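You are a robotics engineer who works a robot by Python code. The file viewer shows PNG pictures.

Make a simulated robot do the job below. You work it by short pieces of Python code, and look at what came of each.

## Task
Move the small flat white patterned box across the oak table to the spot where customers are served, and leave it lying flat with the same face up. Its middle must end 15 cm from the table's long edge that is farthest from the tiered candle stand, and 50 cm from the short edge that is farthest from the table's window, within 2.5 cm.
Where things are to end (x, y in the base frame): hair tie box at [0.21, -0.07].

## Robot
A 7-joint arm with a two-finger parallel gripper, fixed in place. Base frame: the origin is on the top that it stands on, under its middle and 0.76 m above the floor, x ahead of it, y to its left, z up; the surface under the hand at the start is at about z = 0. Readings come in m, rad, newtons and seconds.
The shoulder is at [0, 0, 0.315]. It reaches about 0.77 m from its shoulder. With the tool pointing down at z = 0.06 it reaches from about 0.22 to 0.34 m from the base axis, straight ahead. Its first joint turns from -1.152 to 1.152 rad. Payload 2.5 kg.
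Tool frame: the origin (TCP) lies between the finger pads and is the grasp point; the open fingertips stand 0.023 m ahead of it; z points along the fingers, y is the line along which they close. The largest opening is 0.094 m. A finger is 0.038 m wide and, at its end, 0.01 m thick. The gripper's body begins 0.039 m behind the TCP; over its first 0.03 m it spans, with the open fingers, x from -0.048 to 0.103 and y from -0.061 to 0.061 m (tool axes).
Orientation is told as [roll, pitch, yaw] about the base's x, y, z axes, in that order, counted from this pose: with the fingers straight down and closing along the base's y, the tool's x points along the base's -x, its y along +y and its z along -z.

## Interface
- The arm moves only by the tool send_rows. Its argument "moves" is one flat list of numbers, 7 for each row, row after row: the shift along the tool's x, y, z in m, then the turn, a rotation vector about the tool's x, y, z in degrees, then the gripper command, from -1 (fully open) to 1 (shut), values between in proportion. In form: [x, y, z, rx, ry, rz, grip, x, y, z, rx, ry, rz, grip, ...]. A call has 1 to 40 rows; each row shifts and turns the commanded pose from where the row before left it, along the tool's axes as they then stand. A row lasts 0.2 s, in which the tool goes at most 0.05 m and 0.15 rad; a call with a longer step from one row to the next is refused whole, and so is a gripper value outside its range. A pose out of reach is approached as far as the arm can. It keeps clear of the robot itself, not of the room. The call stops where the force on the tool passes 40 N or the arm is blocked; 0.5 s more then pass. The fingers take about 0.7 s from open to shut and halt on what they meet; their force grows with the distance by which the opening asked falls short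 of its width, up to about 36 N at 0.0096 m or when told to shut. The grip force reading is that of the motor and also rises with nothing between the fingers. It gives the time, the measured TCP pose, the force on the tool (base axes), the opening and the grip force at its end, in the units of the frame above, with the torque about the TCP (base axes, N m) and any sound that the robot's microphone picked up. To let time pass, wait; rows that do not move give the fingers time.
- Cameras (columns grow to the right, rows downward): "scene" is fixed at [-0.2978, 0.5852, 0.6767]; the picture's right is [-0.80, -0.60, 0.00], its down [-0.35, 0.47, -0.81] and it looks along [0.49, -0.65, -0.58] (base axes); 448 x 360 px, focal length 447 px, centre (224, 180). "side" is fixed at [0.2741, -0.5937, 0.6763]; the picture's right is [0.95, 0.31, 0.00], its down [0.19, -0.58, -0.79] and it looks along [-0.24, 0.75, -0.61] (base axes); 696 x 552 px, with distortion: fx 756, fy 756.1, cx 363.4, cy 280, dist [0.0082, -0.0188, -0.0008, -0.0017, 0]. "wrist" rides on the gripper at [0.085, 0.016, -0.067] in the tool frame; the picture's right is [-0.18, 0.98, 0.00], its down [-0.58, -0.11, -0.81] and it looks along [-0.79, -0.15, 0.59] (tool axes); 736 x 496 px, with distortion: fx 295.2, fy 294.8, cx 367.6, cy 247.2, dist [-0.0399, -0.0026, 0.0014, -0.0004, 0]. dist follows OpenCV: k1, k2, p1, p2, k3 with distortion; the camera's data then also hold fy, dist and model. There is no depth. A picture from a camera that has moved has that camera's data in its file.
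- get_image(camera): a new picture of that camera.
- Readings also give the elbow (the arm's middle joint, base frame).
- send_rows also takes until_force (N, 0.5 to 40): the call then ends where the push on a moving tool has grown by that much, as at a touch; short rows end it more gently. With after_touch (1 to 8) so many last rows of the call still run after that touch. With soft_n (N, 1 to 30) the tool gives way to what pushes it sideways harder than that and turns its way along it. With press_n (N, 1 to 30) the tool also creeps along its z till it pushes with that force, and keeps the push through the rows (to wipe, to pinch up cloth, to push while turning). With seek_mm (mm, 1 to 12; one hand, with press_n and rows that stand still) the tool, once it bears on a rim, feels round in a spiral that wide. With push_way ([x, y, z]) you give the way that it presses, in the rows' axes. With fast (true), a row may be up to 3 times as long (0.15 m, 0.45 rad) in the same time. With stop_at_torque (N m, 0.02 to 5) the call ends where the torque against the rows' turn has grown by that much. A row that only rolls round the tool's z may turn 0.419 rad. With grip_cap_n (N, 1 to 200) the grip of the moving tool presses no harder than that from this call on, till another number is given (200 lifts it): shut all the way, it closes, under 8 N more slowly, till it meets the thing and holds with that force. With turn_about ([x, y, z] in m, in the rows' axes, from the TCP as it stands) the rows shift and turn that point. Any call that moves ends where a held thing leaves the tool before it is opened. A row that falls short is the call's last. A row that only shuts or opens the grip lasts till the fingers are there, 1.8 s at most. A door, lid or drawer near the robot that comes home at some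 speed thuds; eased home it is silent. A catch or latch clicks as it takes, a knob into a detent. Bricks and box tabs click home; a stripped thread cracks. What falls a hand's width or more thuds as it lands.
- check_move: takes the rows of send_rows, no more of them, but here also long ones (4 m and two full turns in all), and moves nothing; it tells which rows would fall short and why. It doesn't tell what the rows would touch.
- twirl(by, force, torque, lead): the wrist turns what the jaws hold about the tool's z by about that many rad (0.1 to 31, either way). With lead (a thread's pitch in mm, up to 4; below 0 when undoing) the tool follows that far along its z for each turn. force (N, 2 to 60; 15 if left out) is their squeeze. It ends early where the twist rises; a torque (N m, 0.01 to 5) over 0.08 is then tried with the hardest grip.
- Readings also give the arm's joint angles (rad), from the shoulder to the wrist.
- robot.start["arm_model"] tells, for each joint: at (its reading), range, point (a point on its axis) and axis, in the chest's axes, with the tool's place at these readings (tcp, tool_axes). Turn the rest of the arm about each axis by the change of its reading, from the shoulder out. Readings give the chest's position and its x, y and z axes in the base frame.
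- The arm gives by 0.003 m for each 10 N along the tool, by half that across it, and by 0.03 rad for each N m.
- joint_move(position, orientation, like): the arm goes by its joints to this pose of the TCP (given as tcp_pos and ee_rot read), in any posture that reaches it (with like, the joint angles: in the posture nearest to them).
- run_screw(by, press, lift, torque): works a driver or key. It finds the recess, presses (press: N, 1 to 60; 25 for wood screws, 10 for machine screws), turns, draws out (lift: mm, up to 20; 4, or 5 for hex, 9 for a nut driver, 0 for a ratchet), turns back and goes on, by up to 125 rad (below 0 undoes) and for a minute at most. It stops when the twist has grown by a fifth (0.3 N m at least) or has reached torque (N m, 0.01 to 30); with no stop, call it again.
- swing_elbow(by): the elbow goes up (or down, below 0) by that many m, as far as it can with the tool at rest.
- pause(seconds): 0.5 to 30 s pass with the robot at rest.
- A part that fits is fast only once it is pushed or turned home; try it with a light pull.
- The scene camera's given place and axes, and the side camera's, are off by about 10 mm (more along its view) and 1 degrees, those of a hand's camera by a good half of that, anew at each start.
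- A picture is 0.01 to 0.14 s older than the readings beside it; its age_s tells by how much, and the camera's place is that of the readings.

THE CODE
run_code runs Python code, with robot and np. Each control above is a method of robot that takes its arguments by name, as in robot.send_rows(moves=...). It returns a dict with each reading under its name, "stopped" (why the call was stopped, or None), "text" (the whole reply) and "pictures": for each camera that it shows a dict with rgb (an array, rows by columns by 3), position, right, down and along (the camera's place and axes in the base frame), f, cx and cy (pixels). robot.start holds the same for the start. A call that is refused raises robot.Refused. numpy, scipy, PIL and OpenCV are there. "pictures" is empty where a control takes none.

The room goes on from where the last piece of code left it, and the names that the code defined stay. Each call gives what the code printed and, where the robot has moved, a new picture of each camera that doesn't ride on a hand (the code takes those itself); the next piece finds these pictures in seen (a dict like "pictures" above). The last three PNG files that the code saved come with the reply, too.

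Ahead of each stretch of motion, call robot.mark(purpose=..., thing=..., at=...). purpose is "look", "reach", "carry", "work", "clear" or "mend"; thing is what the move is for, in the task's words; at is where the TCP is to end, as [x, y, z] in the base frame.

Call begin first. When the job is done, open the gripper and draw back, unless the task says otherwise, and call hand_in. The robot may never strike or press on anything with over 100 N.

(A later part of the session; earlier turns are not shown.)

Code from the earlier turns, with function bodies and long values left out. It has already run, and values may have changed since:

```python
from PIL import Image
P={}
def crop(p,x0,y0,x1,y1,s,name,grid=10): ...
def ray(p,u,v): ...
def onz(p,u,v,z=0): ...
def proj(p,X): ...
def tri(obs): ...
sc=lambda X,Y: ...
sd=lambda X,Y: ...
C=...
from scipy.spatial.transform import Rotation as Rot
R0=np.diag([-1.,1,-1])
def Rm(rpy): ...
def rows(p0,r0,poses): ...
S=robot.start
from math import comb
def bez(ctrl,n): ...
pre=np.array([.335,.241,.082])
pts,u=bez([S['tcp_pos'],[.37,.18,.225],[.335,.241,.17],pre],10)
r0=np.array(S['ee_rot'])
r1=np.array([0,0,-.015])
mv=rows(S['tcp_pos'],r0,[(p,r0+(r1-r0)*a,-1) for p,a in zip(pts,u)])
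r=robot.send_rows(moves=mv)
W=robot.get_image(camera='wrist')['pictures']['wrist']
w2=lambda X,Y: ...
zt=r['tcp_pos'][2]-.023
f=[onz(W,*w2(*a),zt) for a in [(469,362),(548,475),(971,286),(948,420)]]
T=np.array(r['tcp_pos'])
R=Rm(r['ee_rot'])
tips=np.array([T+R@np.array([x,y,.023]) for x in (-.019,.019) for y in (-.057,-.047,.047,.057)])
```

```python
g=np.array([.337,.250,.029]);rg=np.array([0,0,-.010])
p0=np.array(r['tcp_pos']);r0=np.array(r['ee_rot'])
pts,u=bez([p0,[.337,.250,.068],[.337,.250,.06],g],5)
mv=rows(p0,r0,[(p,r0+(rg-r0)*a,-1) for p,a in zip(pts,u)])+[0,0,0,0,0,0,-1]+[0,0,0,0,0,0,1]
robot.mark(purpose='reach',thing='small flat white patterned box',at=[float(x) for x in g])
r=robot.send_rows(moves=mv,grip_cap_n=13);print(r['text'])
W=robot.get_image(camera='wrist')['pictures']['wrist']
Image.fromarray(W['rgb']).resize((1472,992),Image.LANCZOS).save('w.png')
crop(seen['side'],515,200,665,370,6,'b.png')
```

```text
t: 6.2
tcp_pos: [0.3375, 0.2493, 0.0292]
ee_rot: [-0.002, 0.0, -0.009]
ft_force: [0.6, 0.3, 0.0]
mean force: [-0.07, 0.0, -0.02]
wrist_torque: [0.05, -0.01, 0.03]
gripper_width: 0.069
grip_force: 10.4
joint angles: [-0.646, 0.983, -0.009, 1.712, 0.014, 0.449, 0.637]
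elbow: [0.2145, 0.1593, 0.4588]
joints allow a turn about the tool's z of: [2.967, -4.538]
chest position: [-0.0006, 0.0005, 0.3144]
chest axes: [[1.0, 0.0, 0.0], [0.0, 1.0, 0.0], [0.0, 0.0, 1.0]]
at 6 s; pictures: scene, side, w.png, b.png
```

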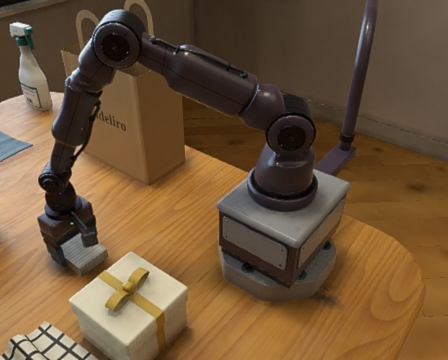

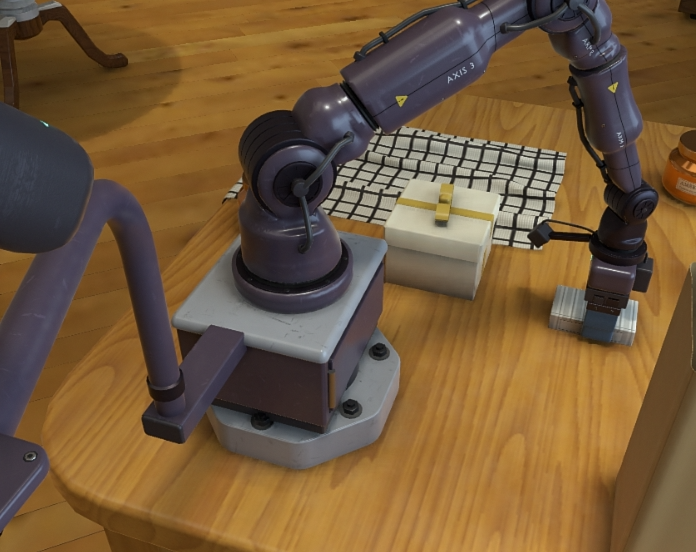

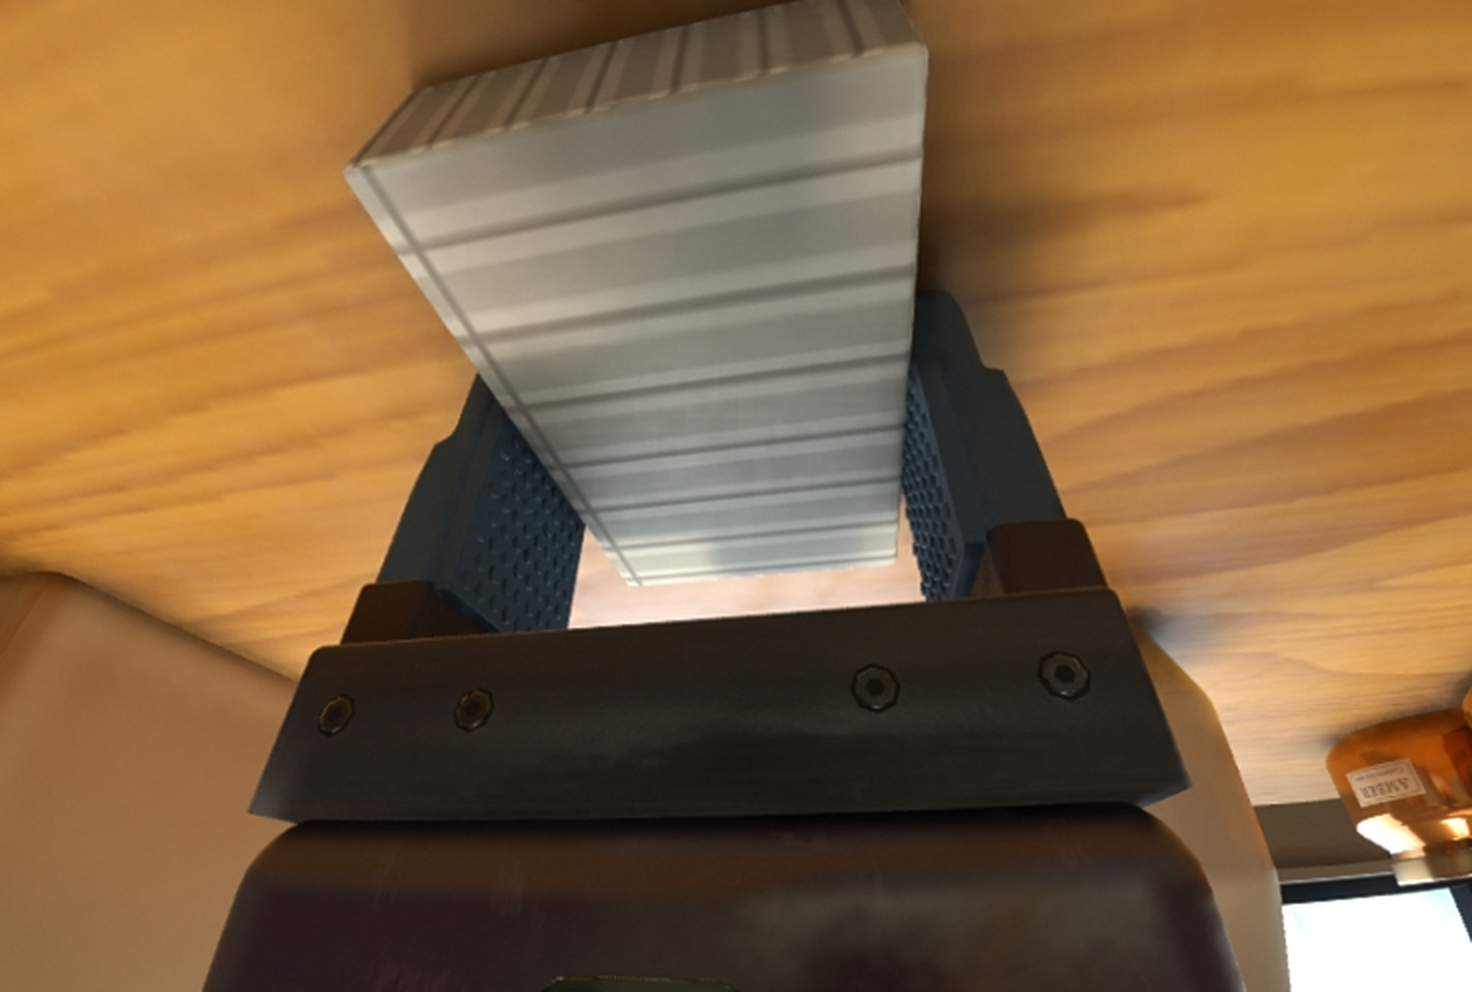

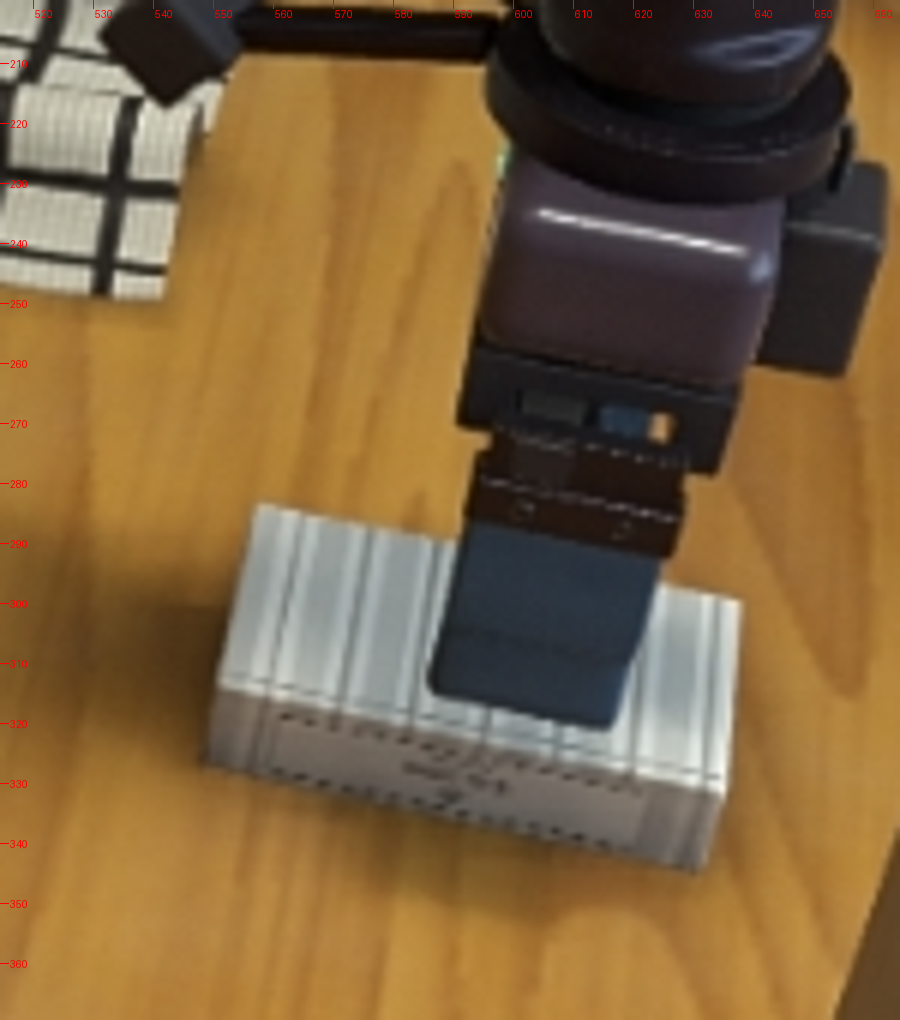

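```python
q=np.array([onz(W,*w2(*a),.024) for a in [(343,172),(630,586),(896,560),(927,45)]])
print(q,q.mean(0)-r['tcp_pos'])
p0=np.array(r['tcp_pos']);r0=np.array(r['ee_rot'])
e=np.array([.218,-.070,.039])
pts,u=bez([p0,p0+[0,0,.10],[.29,.08,.10],[.218,-.07,.13],e],15)
mv=rows(p0,r0,[(p,r0*(1-a),1) for p,a in zip(pts,u)])
print(pts,np.linalg.norm(np.reshape(mv,(-1,7))[:,:3],axis=1))
ck=robot.check_move(moves=mv)['text'];print(ck)
if 'every row' in ck:
    robot.mark(purpose='carry',thing='small flat white patterned box',at=[.218,-.07,.029])
    r=robot.send_rows(moves=mv);print(r['text'])
    W=robot.get_image(camera='wrist')['pictures']['wrist']
    Image.fromarray(W['rgb']).resize((1472,992),Image.LANCZOS).save('w.png')
```

```text
[[0.2759 0.2141 0.024 ]
 [0.3827 0.2128 0.024 ]
 [0.3821 0.2801 0.024 ]
 [0.2766 0.2814 0.024 ]] [-0.0082 -0.0022 -0.0052]
[[ 0.3375  0.2492  0.0337]
 [ 0.3369  0.2471  0.0466]
 [ 0.334   0.2375  0.0654]
 [ 0.3274  0.2161  0.0828]
 [ 0.3175  0.1854  0.0948]
 [ 0.3051  0.1491  0.1021]
 [ 0.2912  0.1099  0.1058]
 [ 0.2762  0.0699  0.1065]
 [ 0.2611  0.031   0.1044]
 [ 0.2466 -0.0048  0.0991]
 [ 0.2336 -0.0352  0.0894]
 [ 0.2239 -0.0572  0.0742]
 [ 0.2192 -0.0675  0.0564]
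 [ 0.2181 -0.0699  0.0435]
 [ 0.218  -0.07    0.039 ]] [0.0045 0.0132 0.0212 0.0284 0.0345 0.039  0.0418 0.0427 0.0418 0.039
 0.0345 0.0284 0.0212 0.0132 0.0045]
every row is in reach
t: 8.1
tcp_pos: [0.297, 0.1272, 0.1052]
ee_rot: [0.004, 0.0, -0.008]
ft_force: [0.2, -0.4, 0.7]
wrist_torque: [-0.01, -0.02, -0.04]
gripper_width: 0.055
grip_force: 0.0
joint angles: [-0.394, 0.602, 0.012, 2.183, -0.01, 0.356, 0.422]
elbow: [0.1772, 0.0734, 0.546]
joints allow a turn about the tool's z of: [3.491, -4.363]
chest position: [-0.0006, 0.0005, 0.3144]
chest axes: [[1.0, 0.0, 0.0], [0.0, 1.0, 0.0], [0.0, 0.0, 1.0]]
stopped in row 7: the held thing left the tool; the commanded pose is now the measured one
at 8 s; pictures: scene, side, w.png
```

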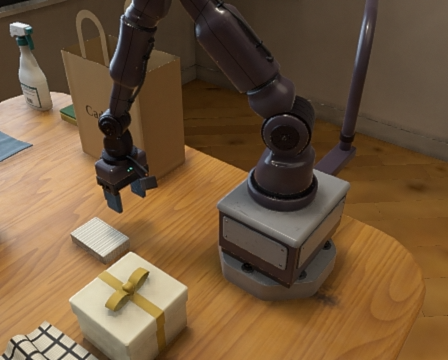

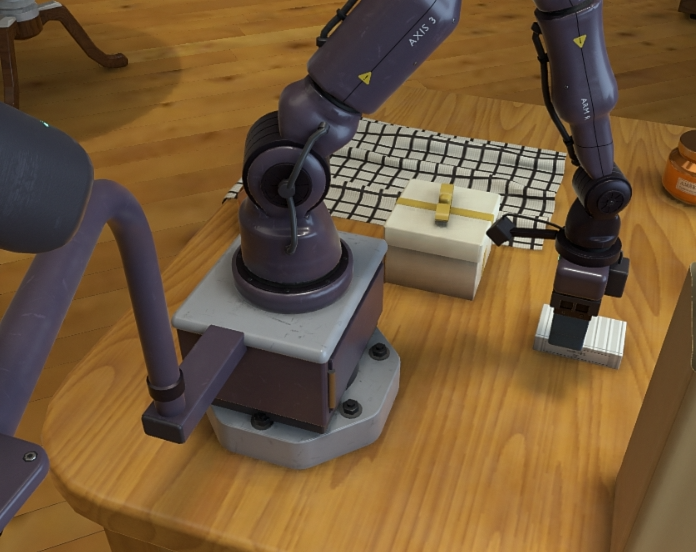

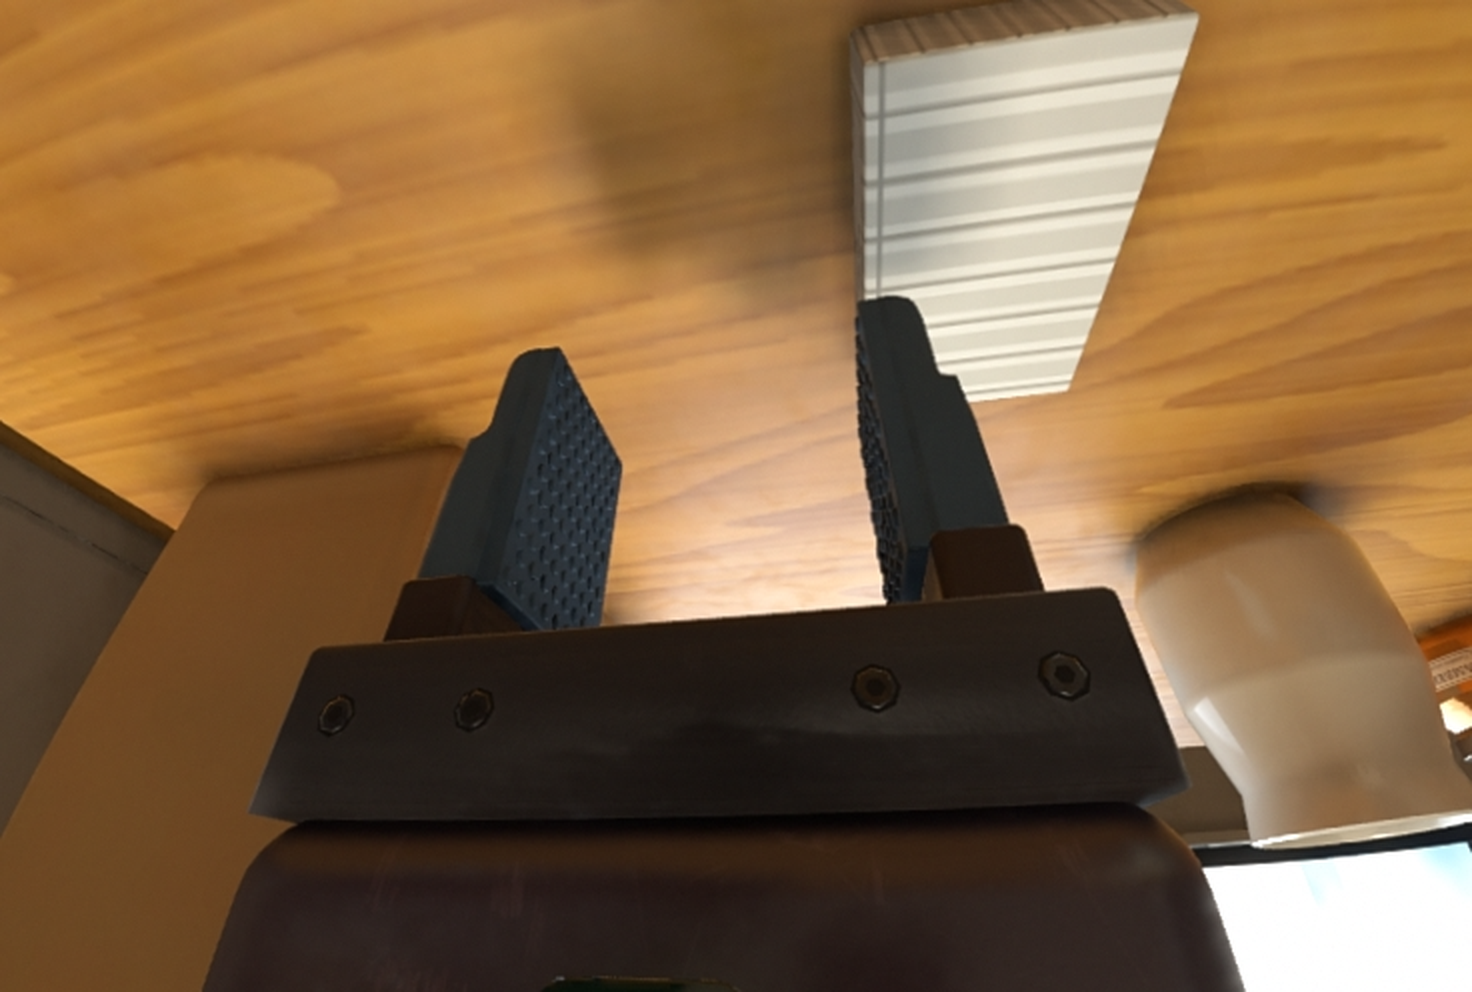

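```python
rr=robot.get_image(camera='wrist');print(rr['text']);W=rr['pictures']['wrist']
q=np.array([onz(W,*w2(*a),.023) for a in [(864,65),(1198,13),(1069,390)]])
print(q,(q[0]+q[2])/2,np.linalg.norm(q[1]-q[0]),np.linalg.norm(q[2]-q[1]),np.arctan2(*(q[2]-q[1])[1::-1]),np.arctan2(*(q[1]-q[0])[1::-1])-np.pi/2)
crop(seen['side'],520,290,640,380,10,'b.png')
crop(seen['scene'],60,200,145,275,12,'a.png')
Image.fromarray(W['rgb']).resize((1472,992),Image.LANCZOS).save('w.png')
```

```text
taken
[[0.261  0.1627 0.023 ]
 [0.2622 0.2318 0.023 ]
 [0.3714 0.2301 0.023 ]] [0.3162 0.1964 0.023 ] 0.069057388611397 0.10917467523698698 -0.015611260559180155 -0.01680862996038668
at 10 s; pictures: b.png, a.png, w.png
```

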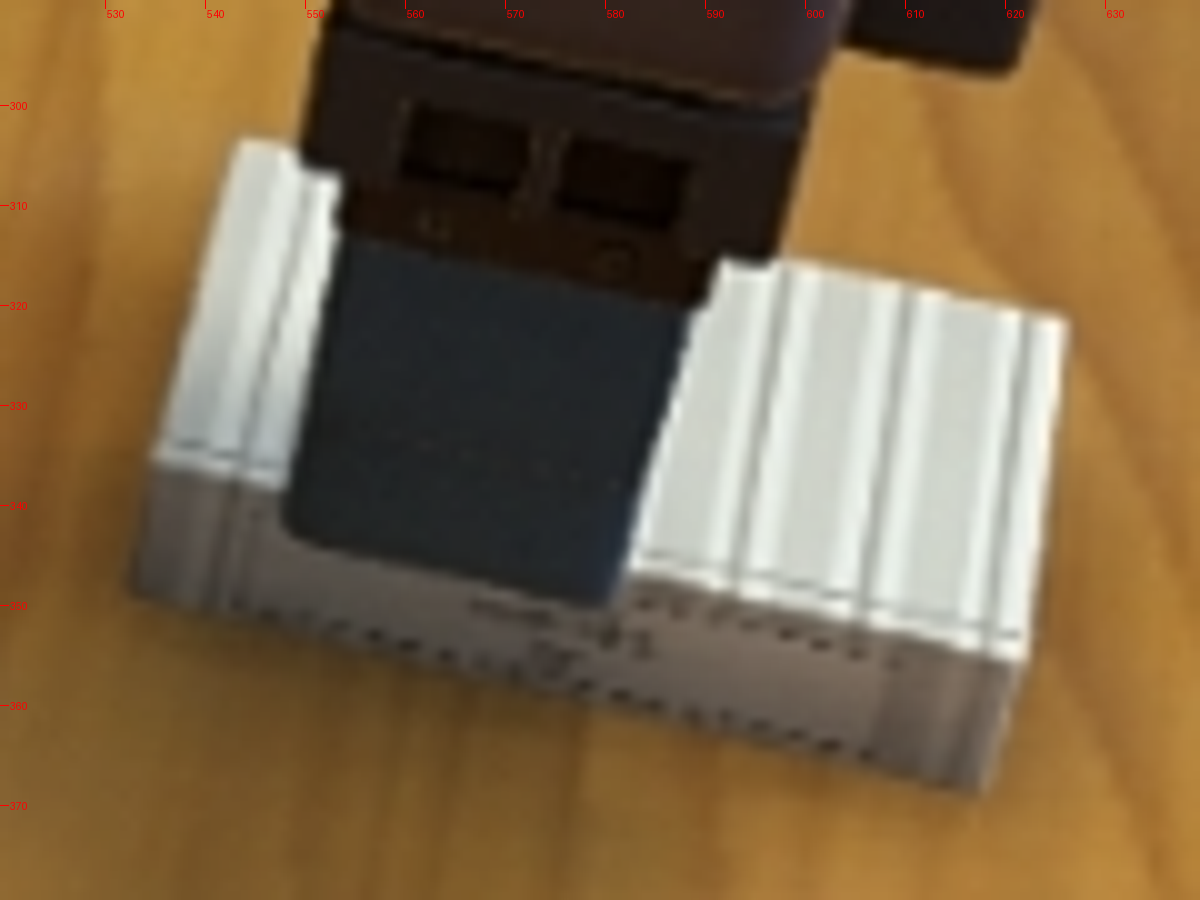

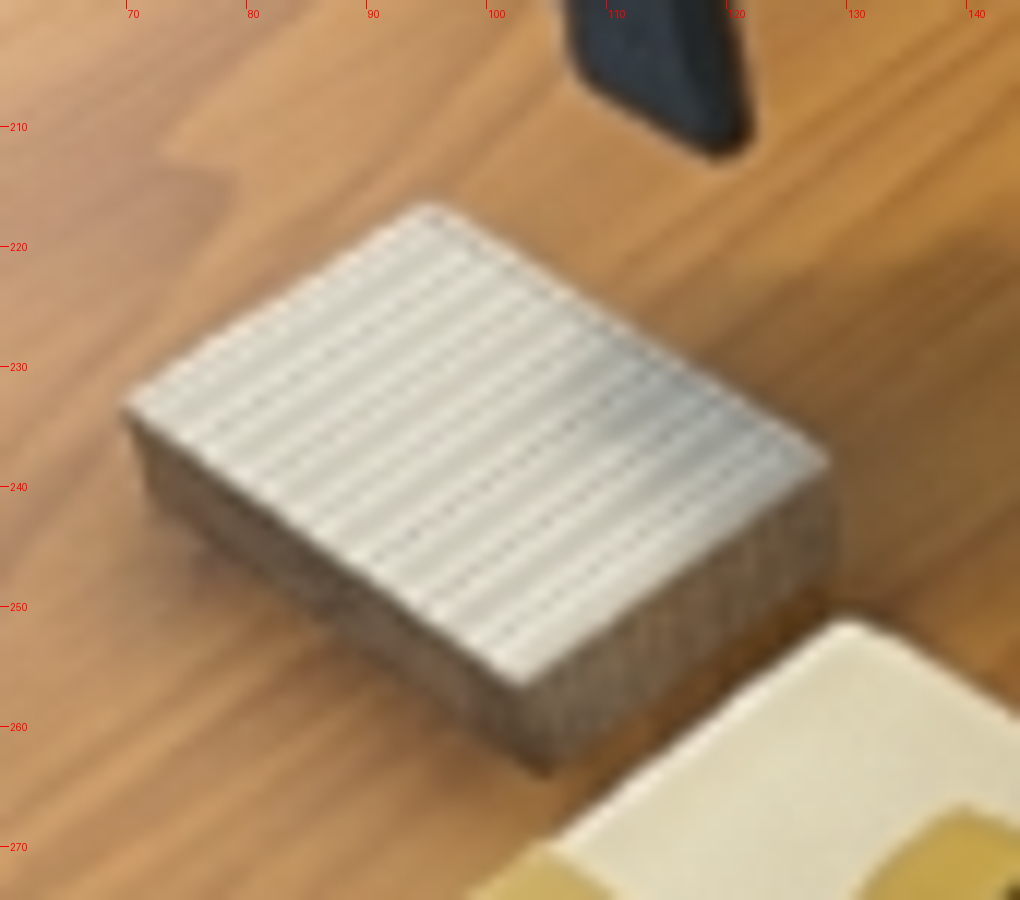

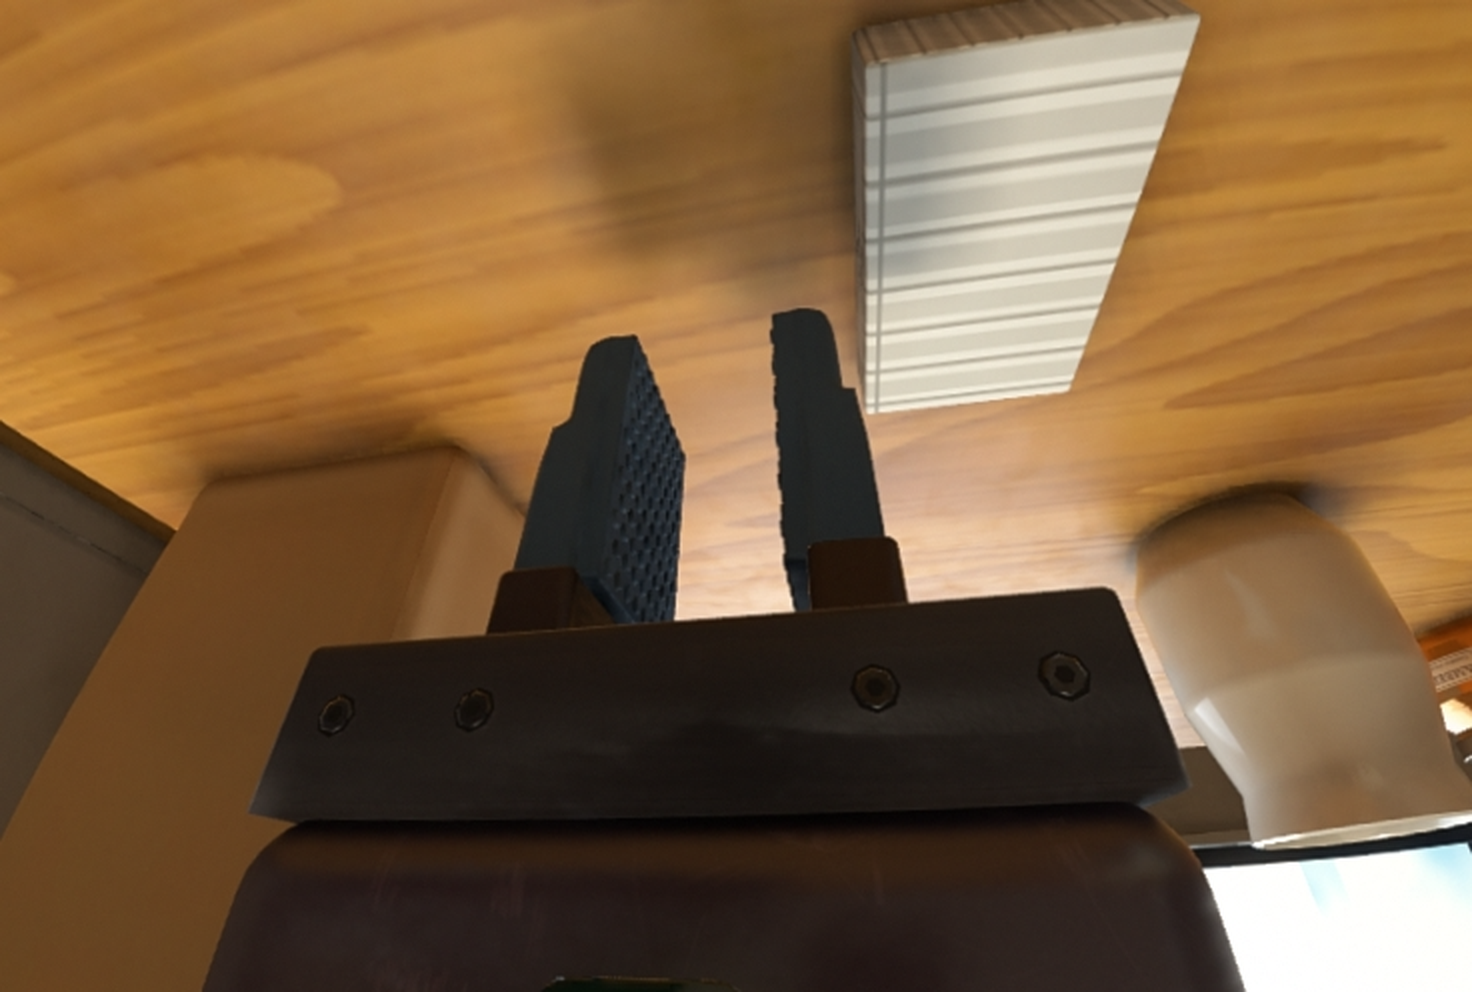

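```python
sd2=lambda X,Y:(520+X/10-.5,290+Y/10-.5)
new=np.mean([onz(seen['side'],*sd2(*a),.025) for a in [(238,137),(1070,320),(1027,661),(150,463)]],0)
old=np.mean([onz(P['side'],*b,.025) for a,b in C.values()],0)
c=np.array([.3295,.250,0])+new-old;print(c)
assert np.linalg.norm(c[:2]-[.315,.198])<.005
g=np.array([.318,(c[1]+.198)/2,.027]);rg=np.array([0,0,-.014])
p0=np.array(r['tcp_pos']);r0=np.array(r['ee_rot'])
pts,u=bez([p0,[.312,.18,.105],[g[0],g[1],.115],[g[0],g[1],.08],g],10)
mv=rows(p0,r0,[(p,r0+(rg-r0)*a,-1) for p,a in zip(pts,u)])
print(pts)
robot.mark(purpose='mend',thing='small flat white patterned box',at=[float(x) for x in g])
r=robot.send_rows(moves=mv,grip_cap_n=26);print(r['text'])
if r['stopped'] is None and r['gripper_width']>.09 and np.linalg.norm(r['ft_force'])<3 and np.linalg.norm(r['tcp_pos']-g)<.004:
    r=robot.send_rows(moves=[0,0,0,0,0,0,1]);print(r['text'])
W=robot.get_image(camera='wrist')['pictures']['wrist']
Image.fromarray(W['rgb']).resize((1472,992),Image.LANCZOS).save('w.png')
crop(robot.get_image(camera='side')['pictures']['side'],520,290,640,380,8,'b.png')
```

```text
[0.316  0.1992 0.    ]
[[0.2979 0.1305 0.1052]
 [0.3007 0.14   0.1053]
 [0.3049 0.1548 0.1058]
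 [0.3104 0.1734 0.1052]
 [0.3157 0.1911 0.0955]
 [0.3175 0.1971 0.0751]
 [0.3179 0.1983 0.0557]
 [0.318  0.1986 0.0403]
 [0.318  0.1986 0.0304]
 [0.318  0.1986 0.027 ]]
t: 12.5
tcp_pos: [0.3181, 0.199, 0.0265]
ee_rot: [0.001, 0.001, -0.018]
ft_force: [-0.6, 0.2, 0.4]
wrist_torque: [0.03, -0.04, -0.03]
gripper_width: 0.0944
grip_force: 0.0
joint angles: [-0.562, 0.925, -0.003, 1.899, 0.016, 0.318, 0.564]
elbow: [0.217, 0.1361, 0.4727]
joints allow a turn about the tool's z of: [3.316, -4.538]
chest position: [-0.0006, 0.0005, 0.3144]
chest axes: [[1.0, 0.0, 0.0], [0.0, 1.0, 0.0], [0.0, 0.0, 1.0]]
t: 13.7
tcp_pos: [0.3176, 0.2, 0.0264]
ee_rot: [0.001, 0.001, -0.018]
ft_force: [-0.7, 0.2, 0.5]
mean force: [0.1, -0.07, -0.29]
wrist_torque: [-0.02, 0.01, 0.01]
gripper_width: 0.068
grip_force: 22.9
joint angles: [-0.562, 0.925, -0.002, 1.902, 0.016, 0.314, 0.562]
elbow: [0.217, 0.1361, 0.4727]
joints allow a turn about the tool's z of: [3.316, -4.538]
chest position: [-0.0006, 0.0005, 0.3144]
chest axes: [[1.0, 0.0, 0.0], [0.0, 1.0, 0.0], [0.0, 0.0, 1.0]]
at 14 s; pictures: scene, side, w.png, b.png
```

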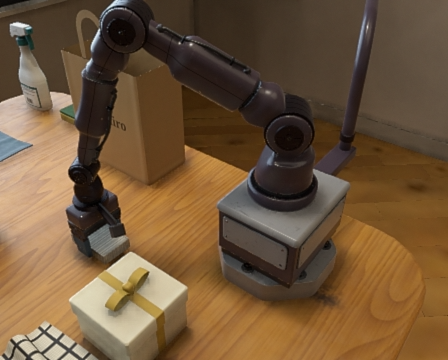

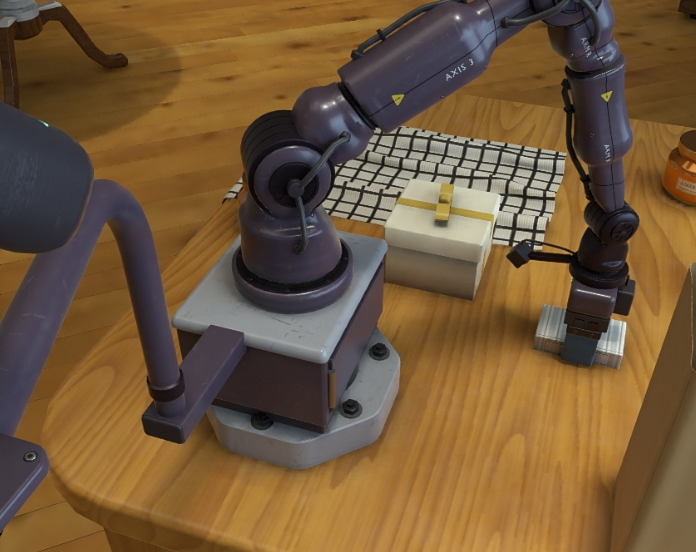

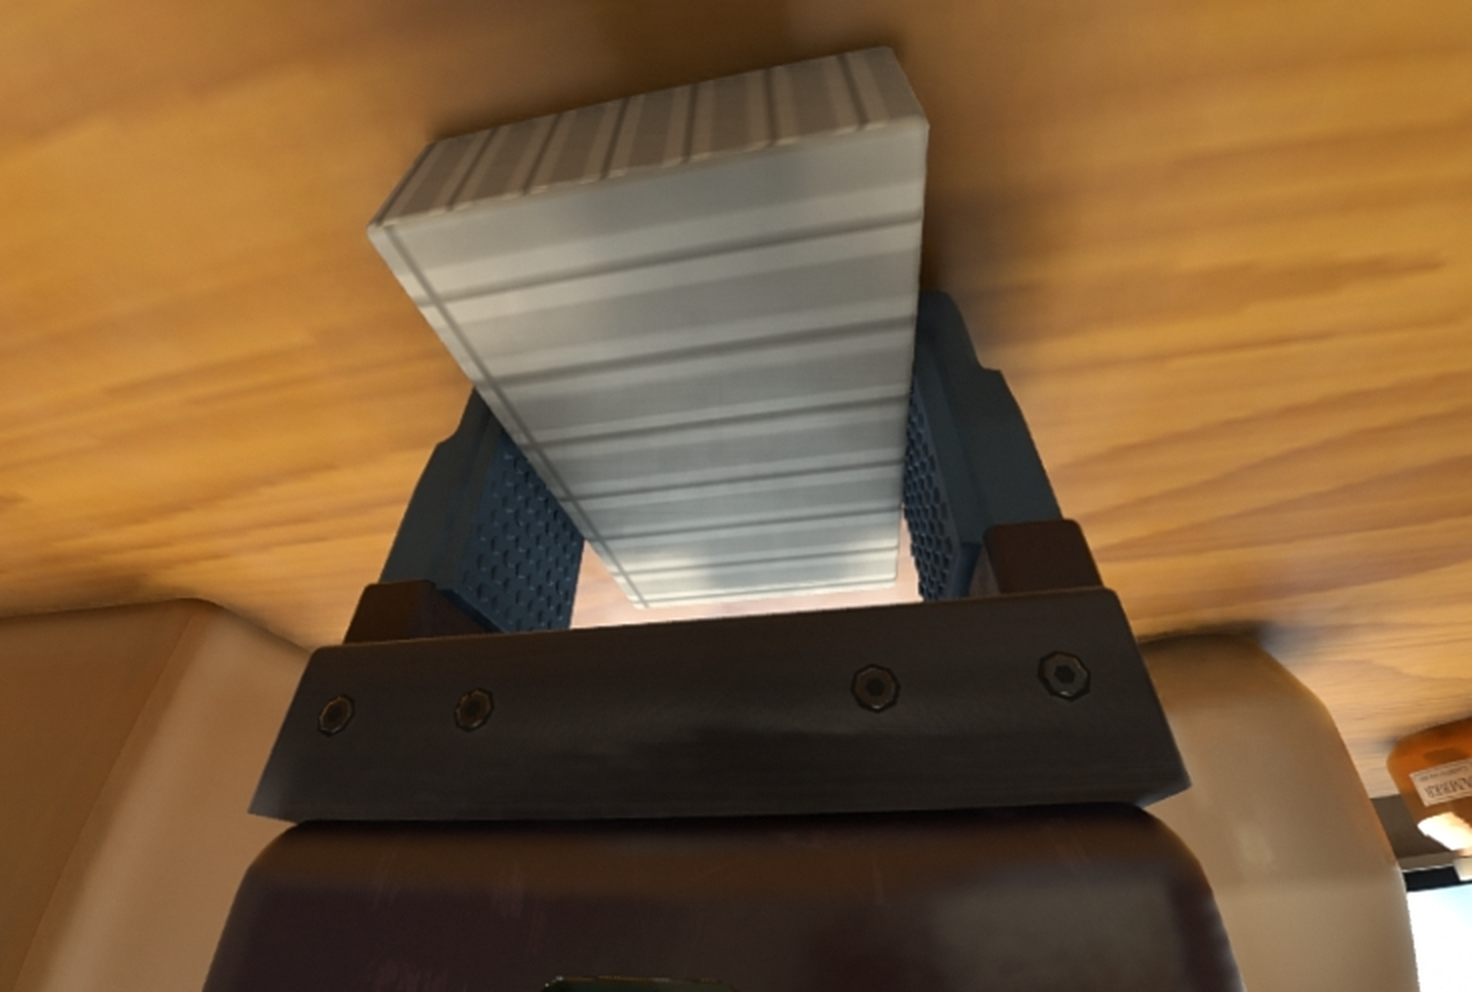

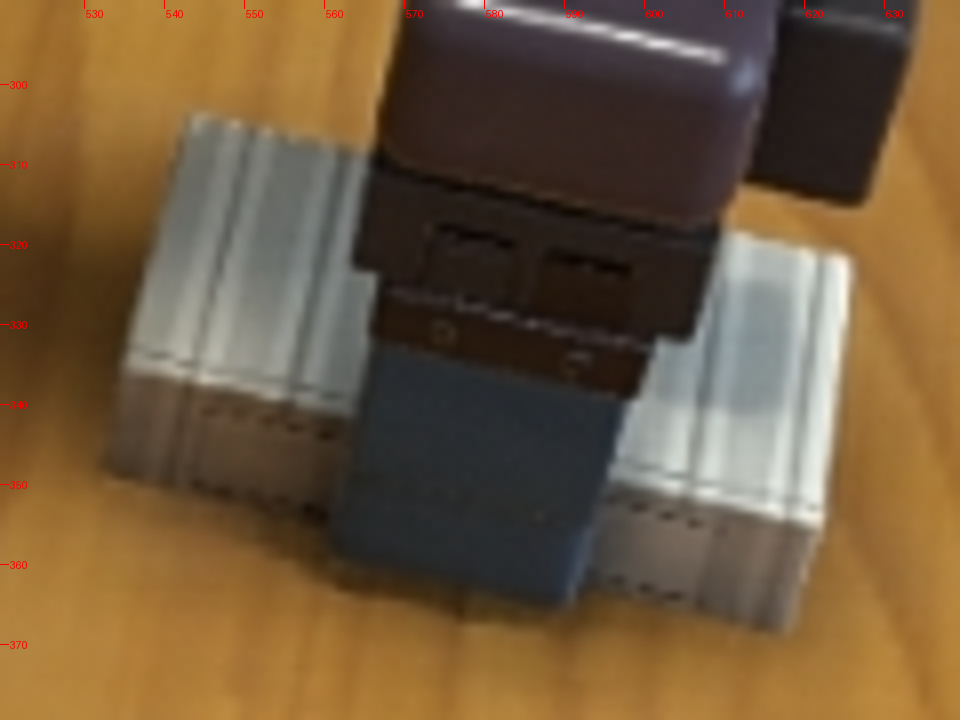

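```python
p0=np.array(r['tcp_pos']);r0=np.array(r['ee_rot'])
e=np.array([.214,-.070,.033])
pts,u=bez([p0,p0+[0,0,.05],[.28,.06,.06],[.214,-.07,.075],e],16)
mv=rows(p0,r0,[(p,r0*(1-a),1) for p,a in zip(pts,u)])
ck=robot.check_move(moves=mv)['text'];print(ck)
if 'every row' in ck:
    robot.mark(purpose='carry',thing='small flat white patterned box',at=[.214,-.07,.0265])
    r=robot.send_rows(moves=mv);print(r['text'])
    W=robot.get_image(camera='wrist')['pictures']['wrist']
    Image.fromarray(W['rgb']).resize((1472,992),Image.LANCZOS).save('w.png')
```

```text
every row is in reach
t: 17.3
tcp_pos: [0.2156, -0.0713, 0.0328]
ee_rot: [0.001, -0.004, 0.003]
ft_force: [0.3, -0.3, -1.2]
wrist_torque: [-0.02, -0.02, -0.02]
gripper_width: 0.0679
grip_force: 23.3
joint angles: [0.264, 0.798, -0.056, 2.459, -0.33, -0.124, 0.021]
elbow: [0.2241, -0.0615, 0.5047]
joints allow a turn about the tool's z of: [4.887, -4.363]
chest position: [-0.0006, 0.0005, 0.3144]
chest axes: [[1.0, 0.0, 0.0], [0.0, 1.0, 0.0], [0.0, 0.0, 1.0]]
at 17 s; pictures: scene, side, w.png
```

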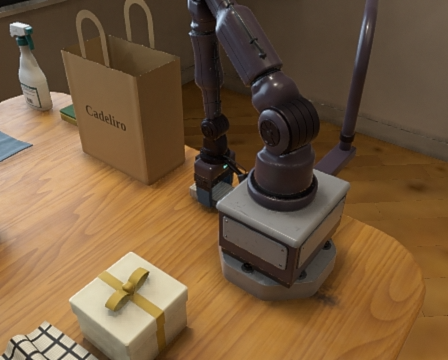

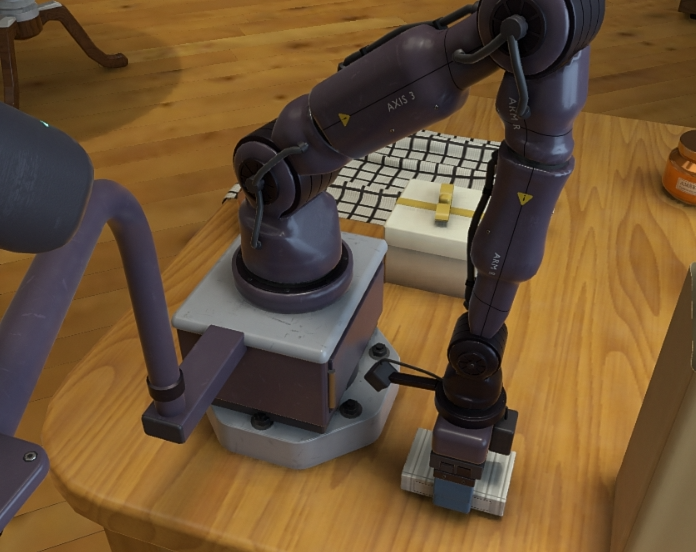

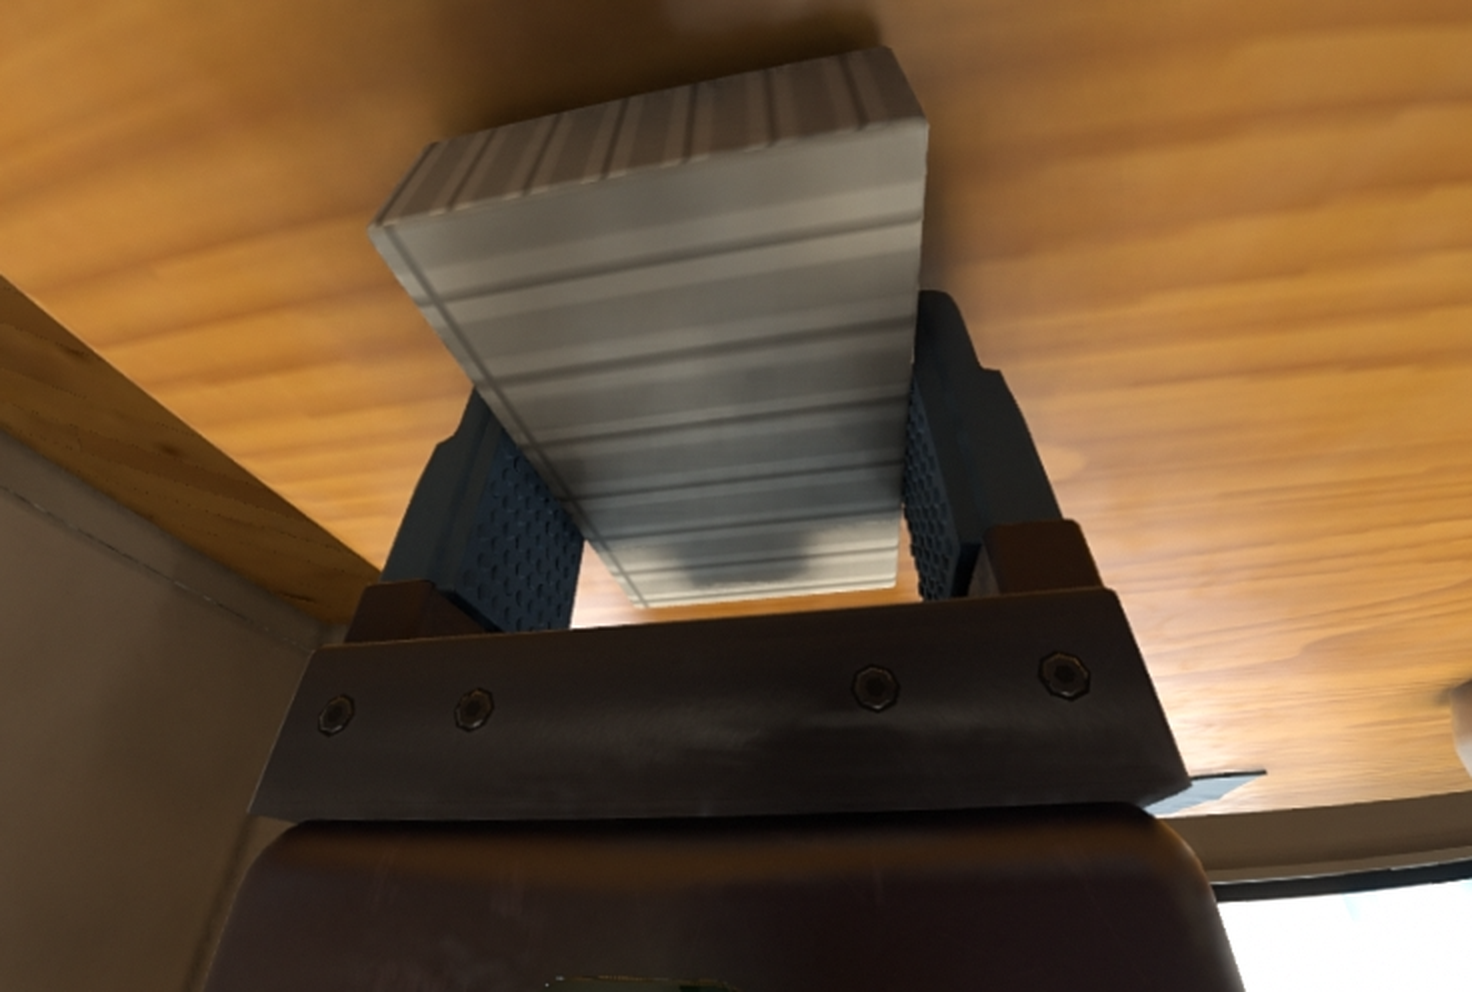

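```python
print('long edge',[onz(W,*w2(*a),0) for a in [(5,278),(200,440),(375,568)]])
r=robot.send_rows(moves=[.0005,0,.003,0,0,0,1, .0005,0,.0025,0,0,0,1, 0,0,.0015,0,0,0,1, 0,0,.001,0,0,0,1],until_force=2.5);print(r['text'])
```

```text
long edge [array([ 0.1642, -0.2107,  0.    ]), array([ 0.2143, -0.2128,  0.    ]), array([ 0.2832, -0.2117,  0.    ])]
t: 18.7
tcp_pos: [0.2145, -0.071, 0.0264]
ee_rot: [0.0, 0.001, 0.002]
ft_force: [0.2, -0.4, 0.0]
wrist_torque: [0.01, 0.06, -0.01]
gripper_width: 0.0679
grip_force: 23.6
joint angles: [0.255, 0.829, -0.063, 2.452, -0.325, -0.145, 0.019]
elbow: [0.232, -0.0603, 0.498]
joints allow a turn about the tool's z of: [4.887, -4.712]
chest position: [-0.0006, 0.0005, 0.3144]
chest axes: [[1.0, 0.0, 0.0], [0.0, 1.0, 0.0], [0.0, 0.0, 1.0]]
stopped in row 4: the force on the tool changed by as much as was asked; the commanded pose now lies on the row's line, as far along as the tool got
at 19 s; pictures: scene, side
```

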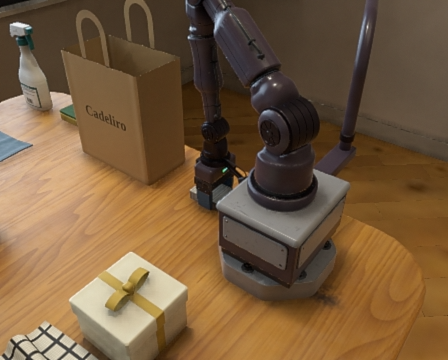

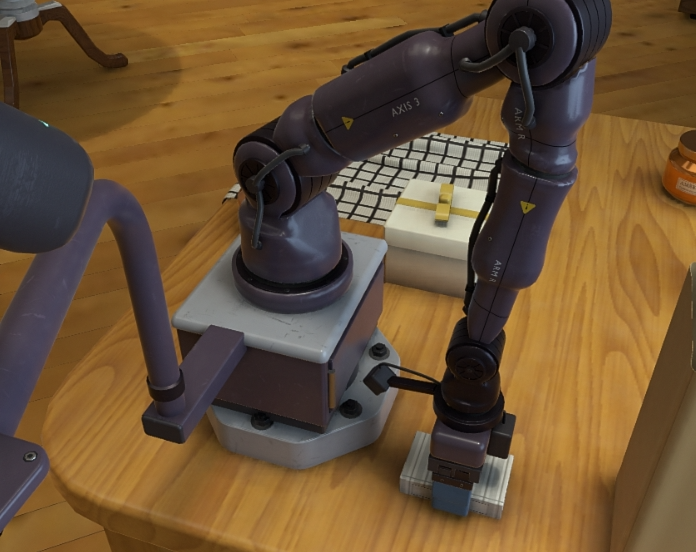

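```python
p0=np.array(r['tcp_pos']);r0=np.array(r['ee_rot'])
e=np.array([.235,-.065,.145])
pts,u=bez([p0,p0+[0.002,0,.07],e],6)
mv=[0,0,0,0,0,0,-1]+rows(p0,r0,[(p,r0,-1) for p in pts])
ck=robot.check_move(moves=mv)['text'];print(ck)
if 'every row' in ck:
    robot.mark(purpose='clear',thing='small flat white patterned box',at=[float(x) for x in e])
    r=robot.send_rows(moves=mv);print(r['text'])
    Sd=robot.get_image(camera='side')['pictures']['side']
    crop(Sd,385,415,535,535,8,'b.png')
```

```text
every row is in reach
t: 20.8
tcp_pos: [0.2352, -0.0646, 0.1457]
ee_rot: [0.0, -0.001, 0.002]
ft_force: [-0.3, 0.8, 0.0]
wrist_torque: [-0.01, 0.0, 0.0]
gripper_width: 0.0941
grip_force: 0.0
joint angles: [0.497, 0.332, 0.241, 2.491, -0.239, 0.335, -0.047]
elbow: [0.1058, -0.057, 0.5923]
joints allow a turn about the tool's z of: [4.363, -3.491]
chest position: [-0.0006, 0.0005, 0.3144]
chest axes: [[1.0, 0.0, 0.0], [0.0, 1.0, 0.0], [0.0, 0.0, 1.0]]
at 21 s; pictures: scene, side, b.png
```

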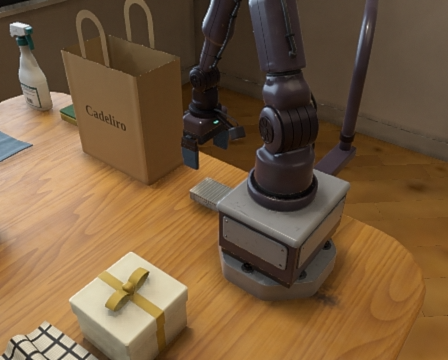

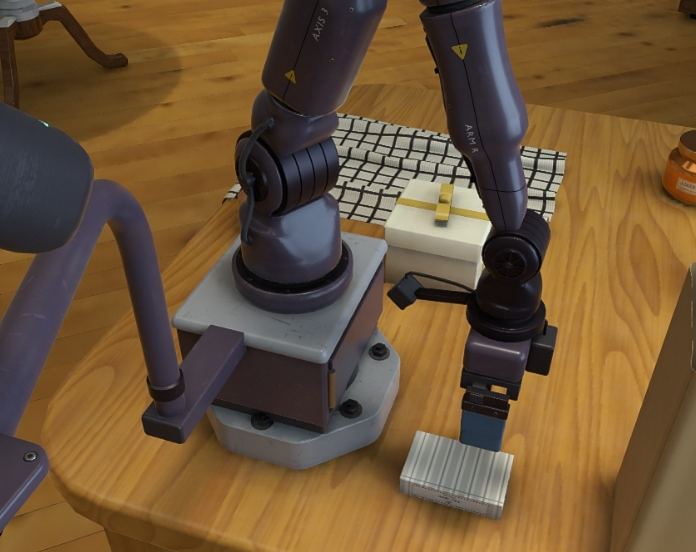

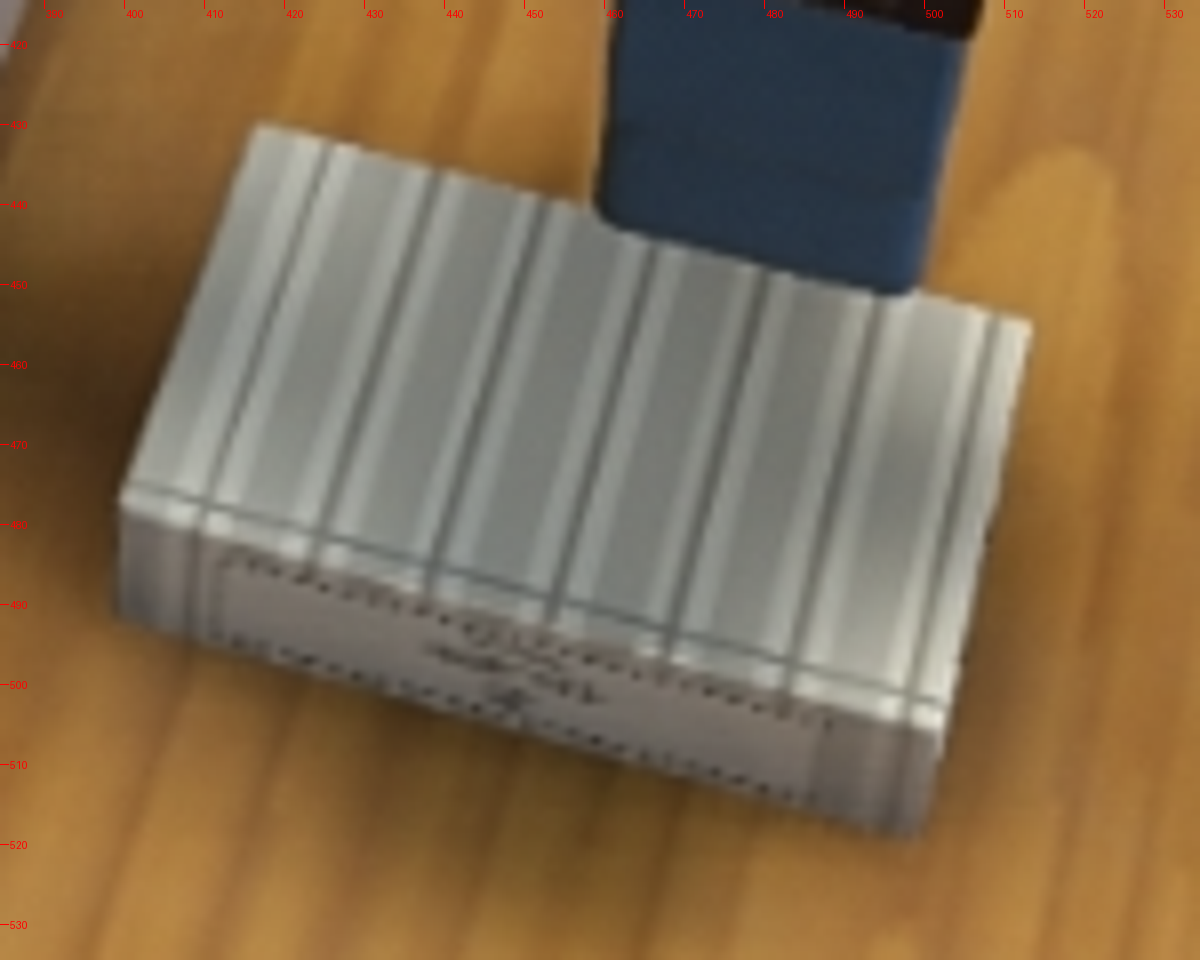

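```python
q=np.array([onz(Sd,385+X/8-.5,415+Y/8-.5,.025) for X,Y in [(257,122),(1033,320),(944,730),(118,502)]])
print(q.mean(0), q.mean(0)+np.array([.3295,.25,.025])-old)
```

```text
[ 0.2107 -0.0745  0.025 ] [ 0.211  -0.0662  0.025 ]
at 21 s; pictures: none, as the robot has not moved
```

Request:
hand_in()

```text
Handed in.
```

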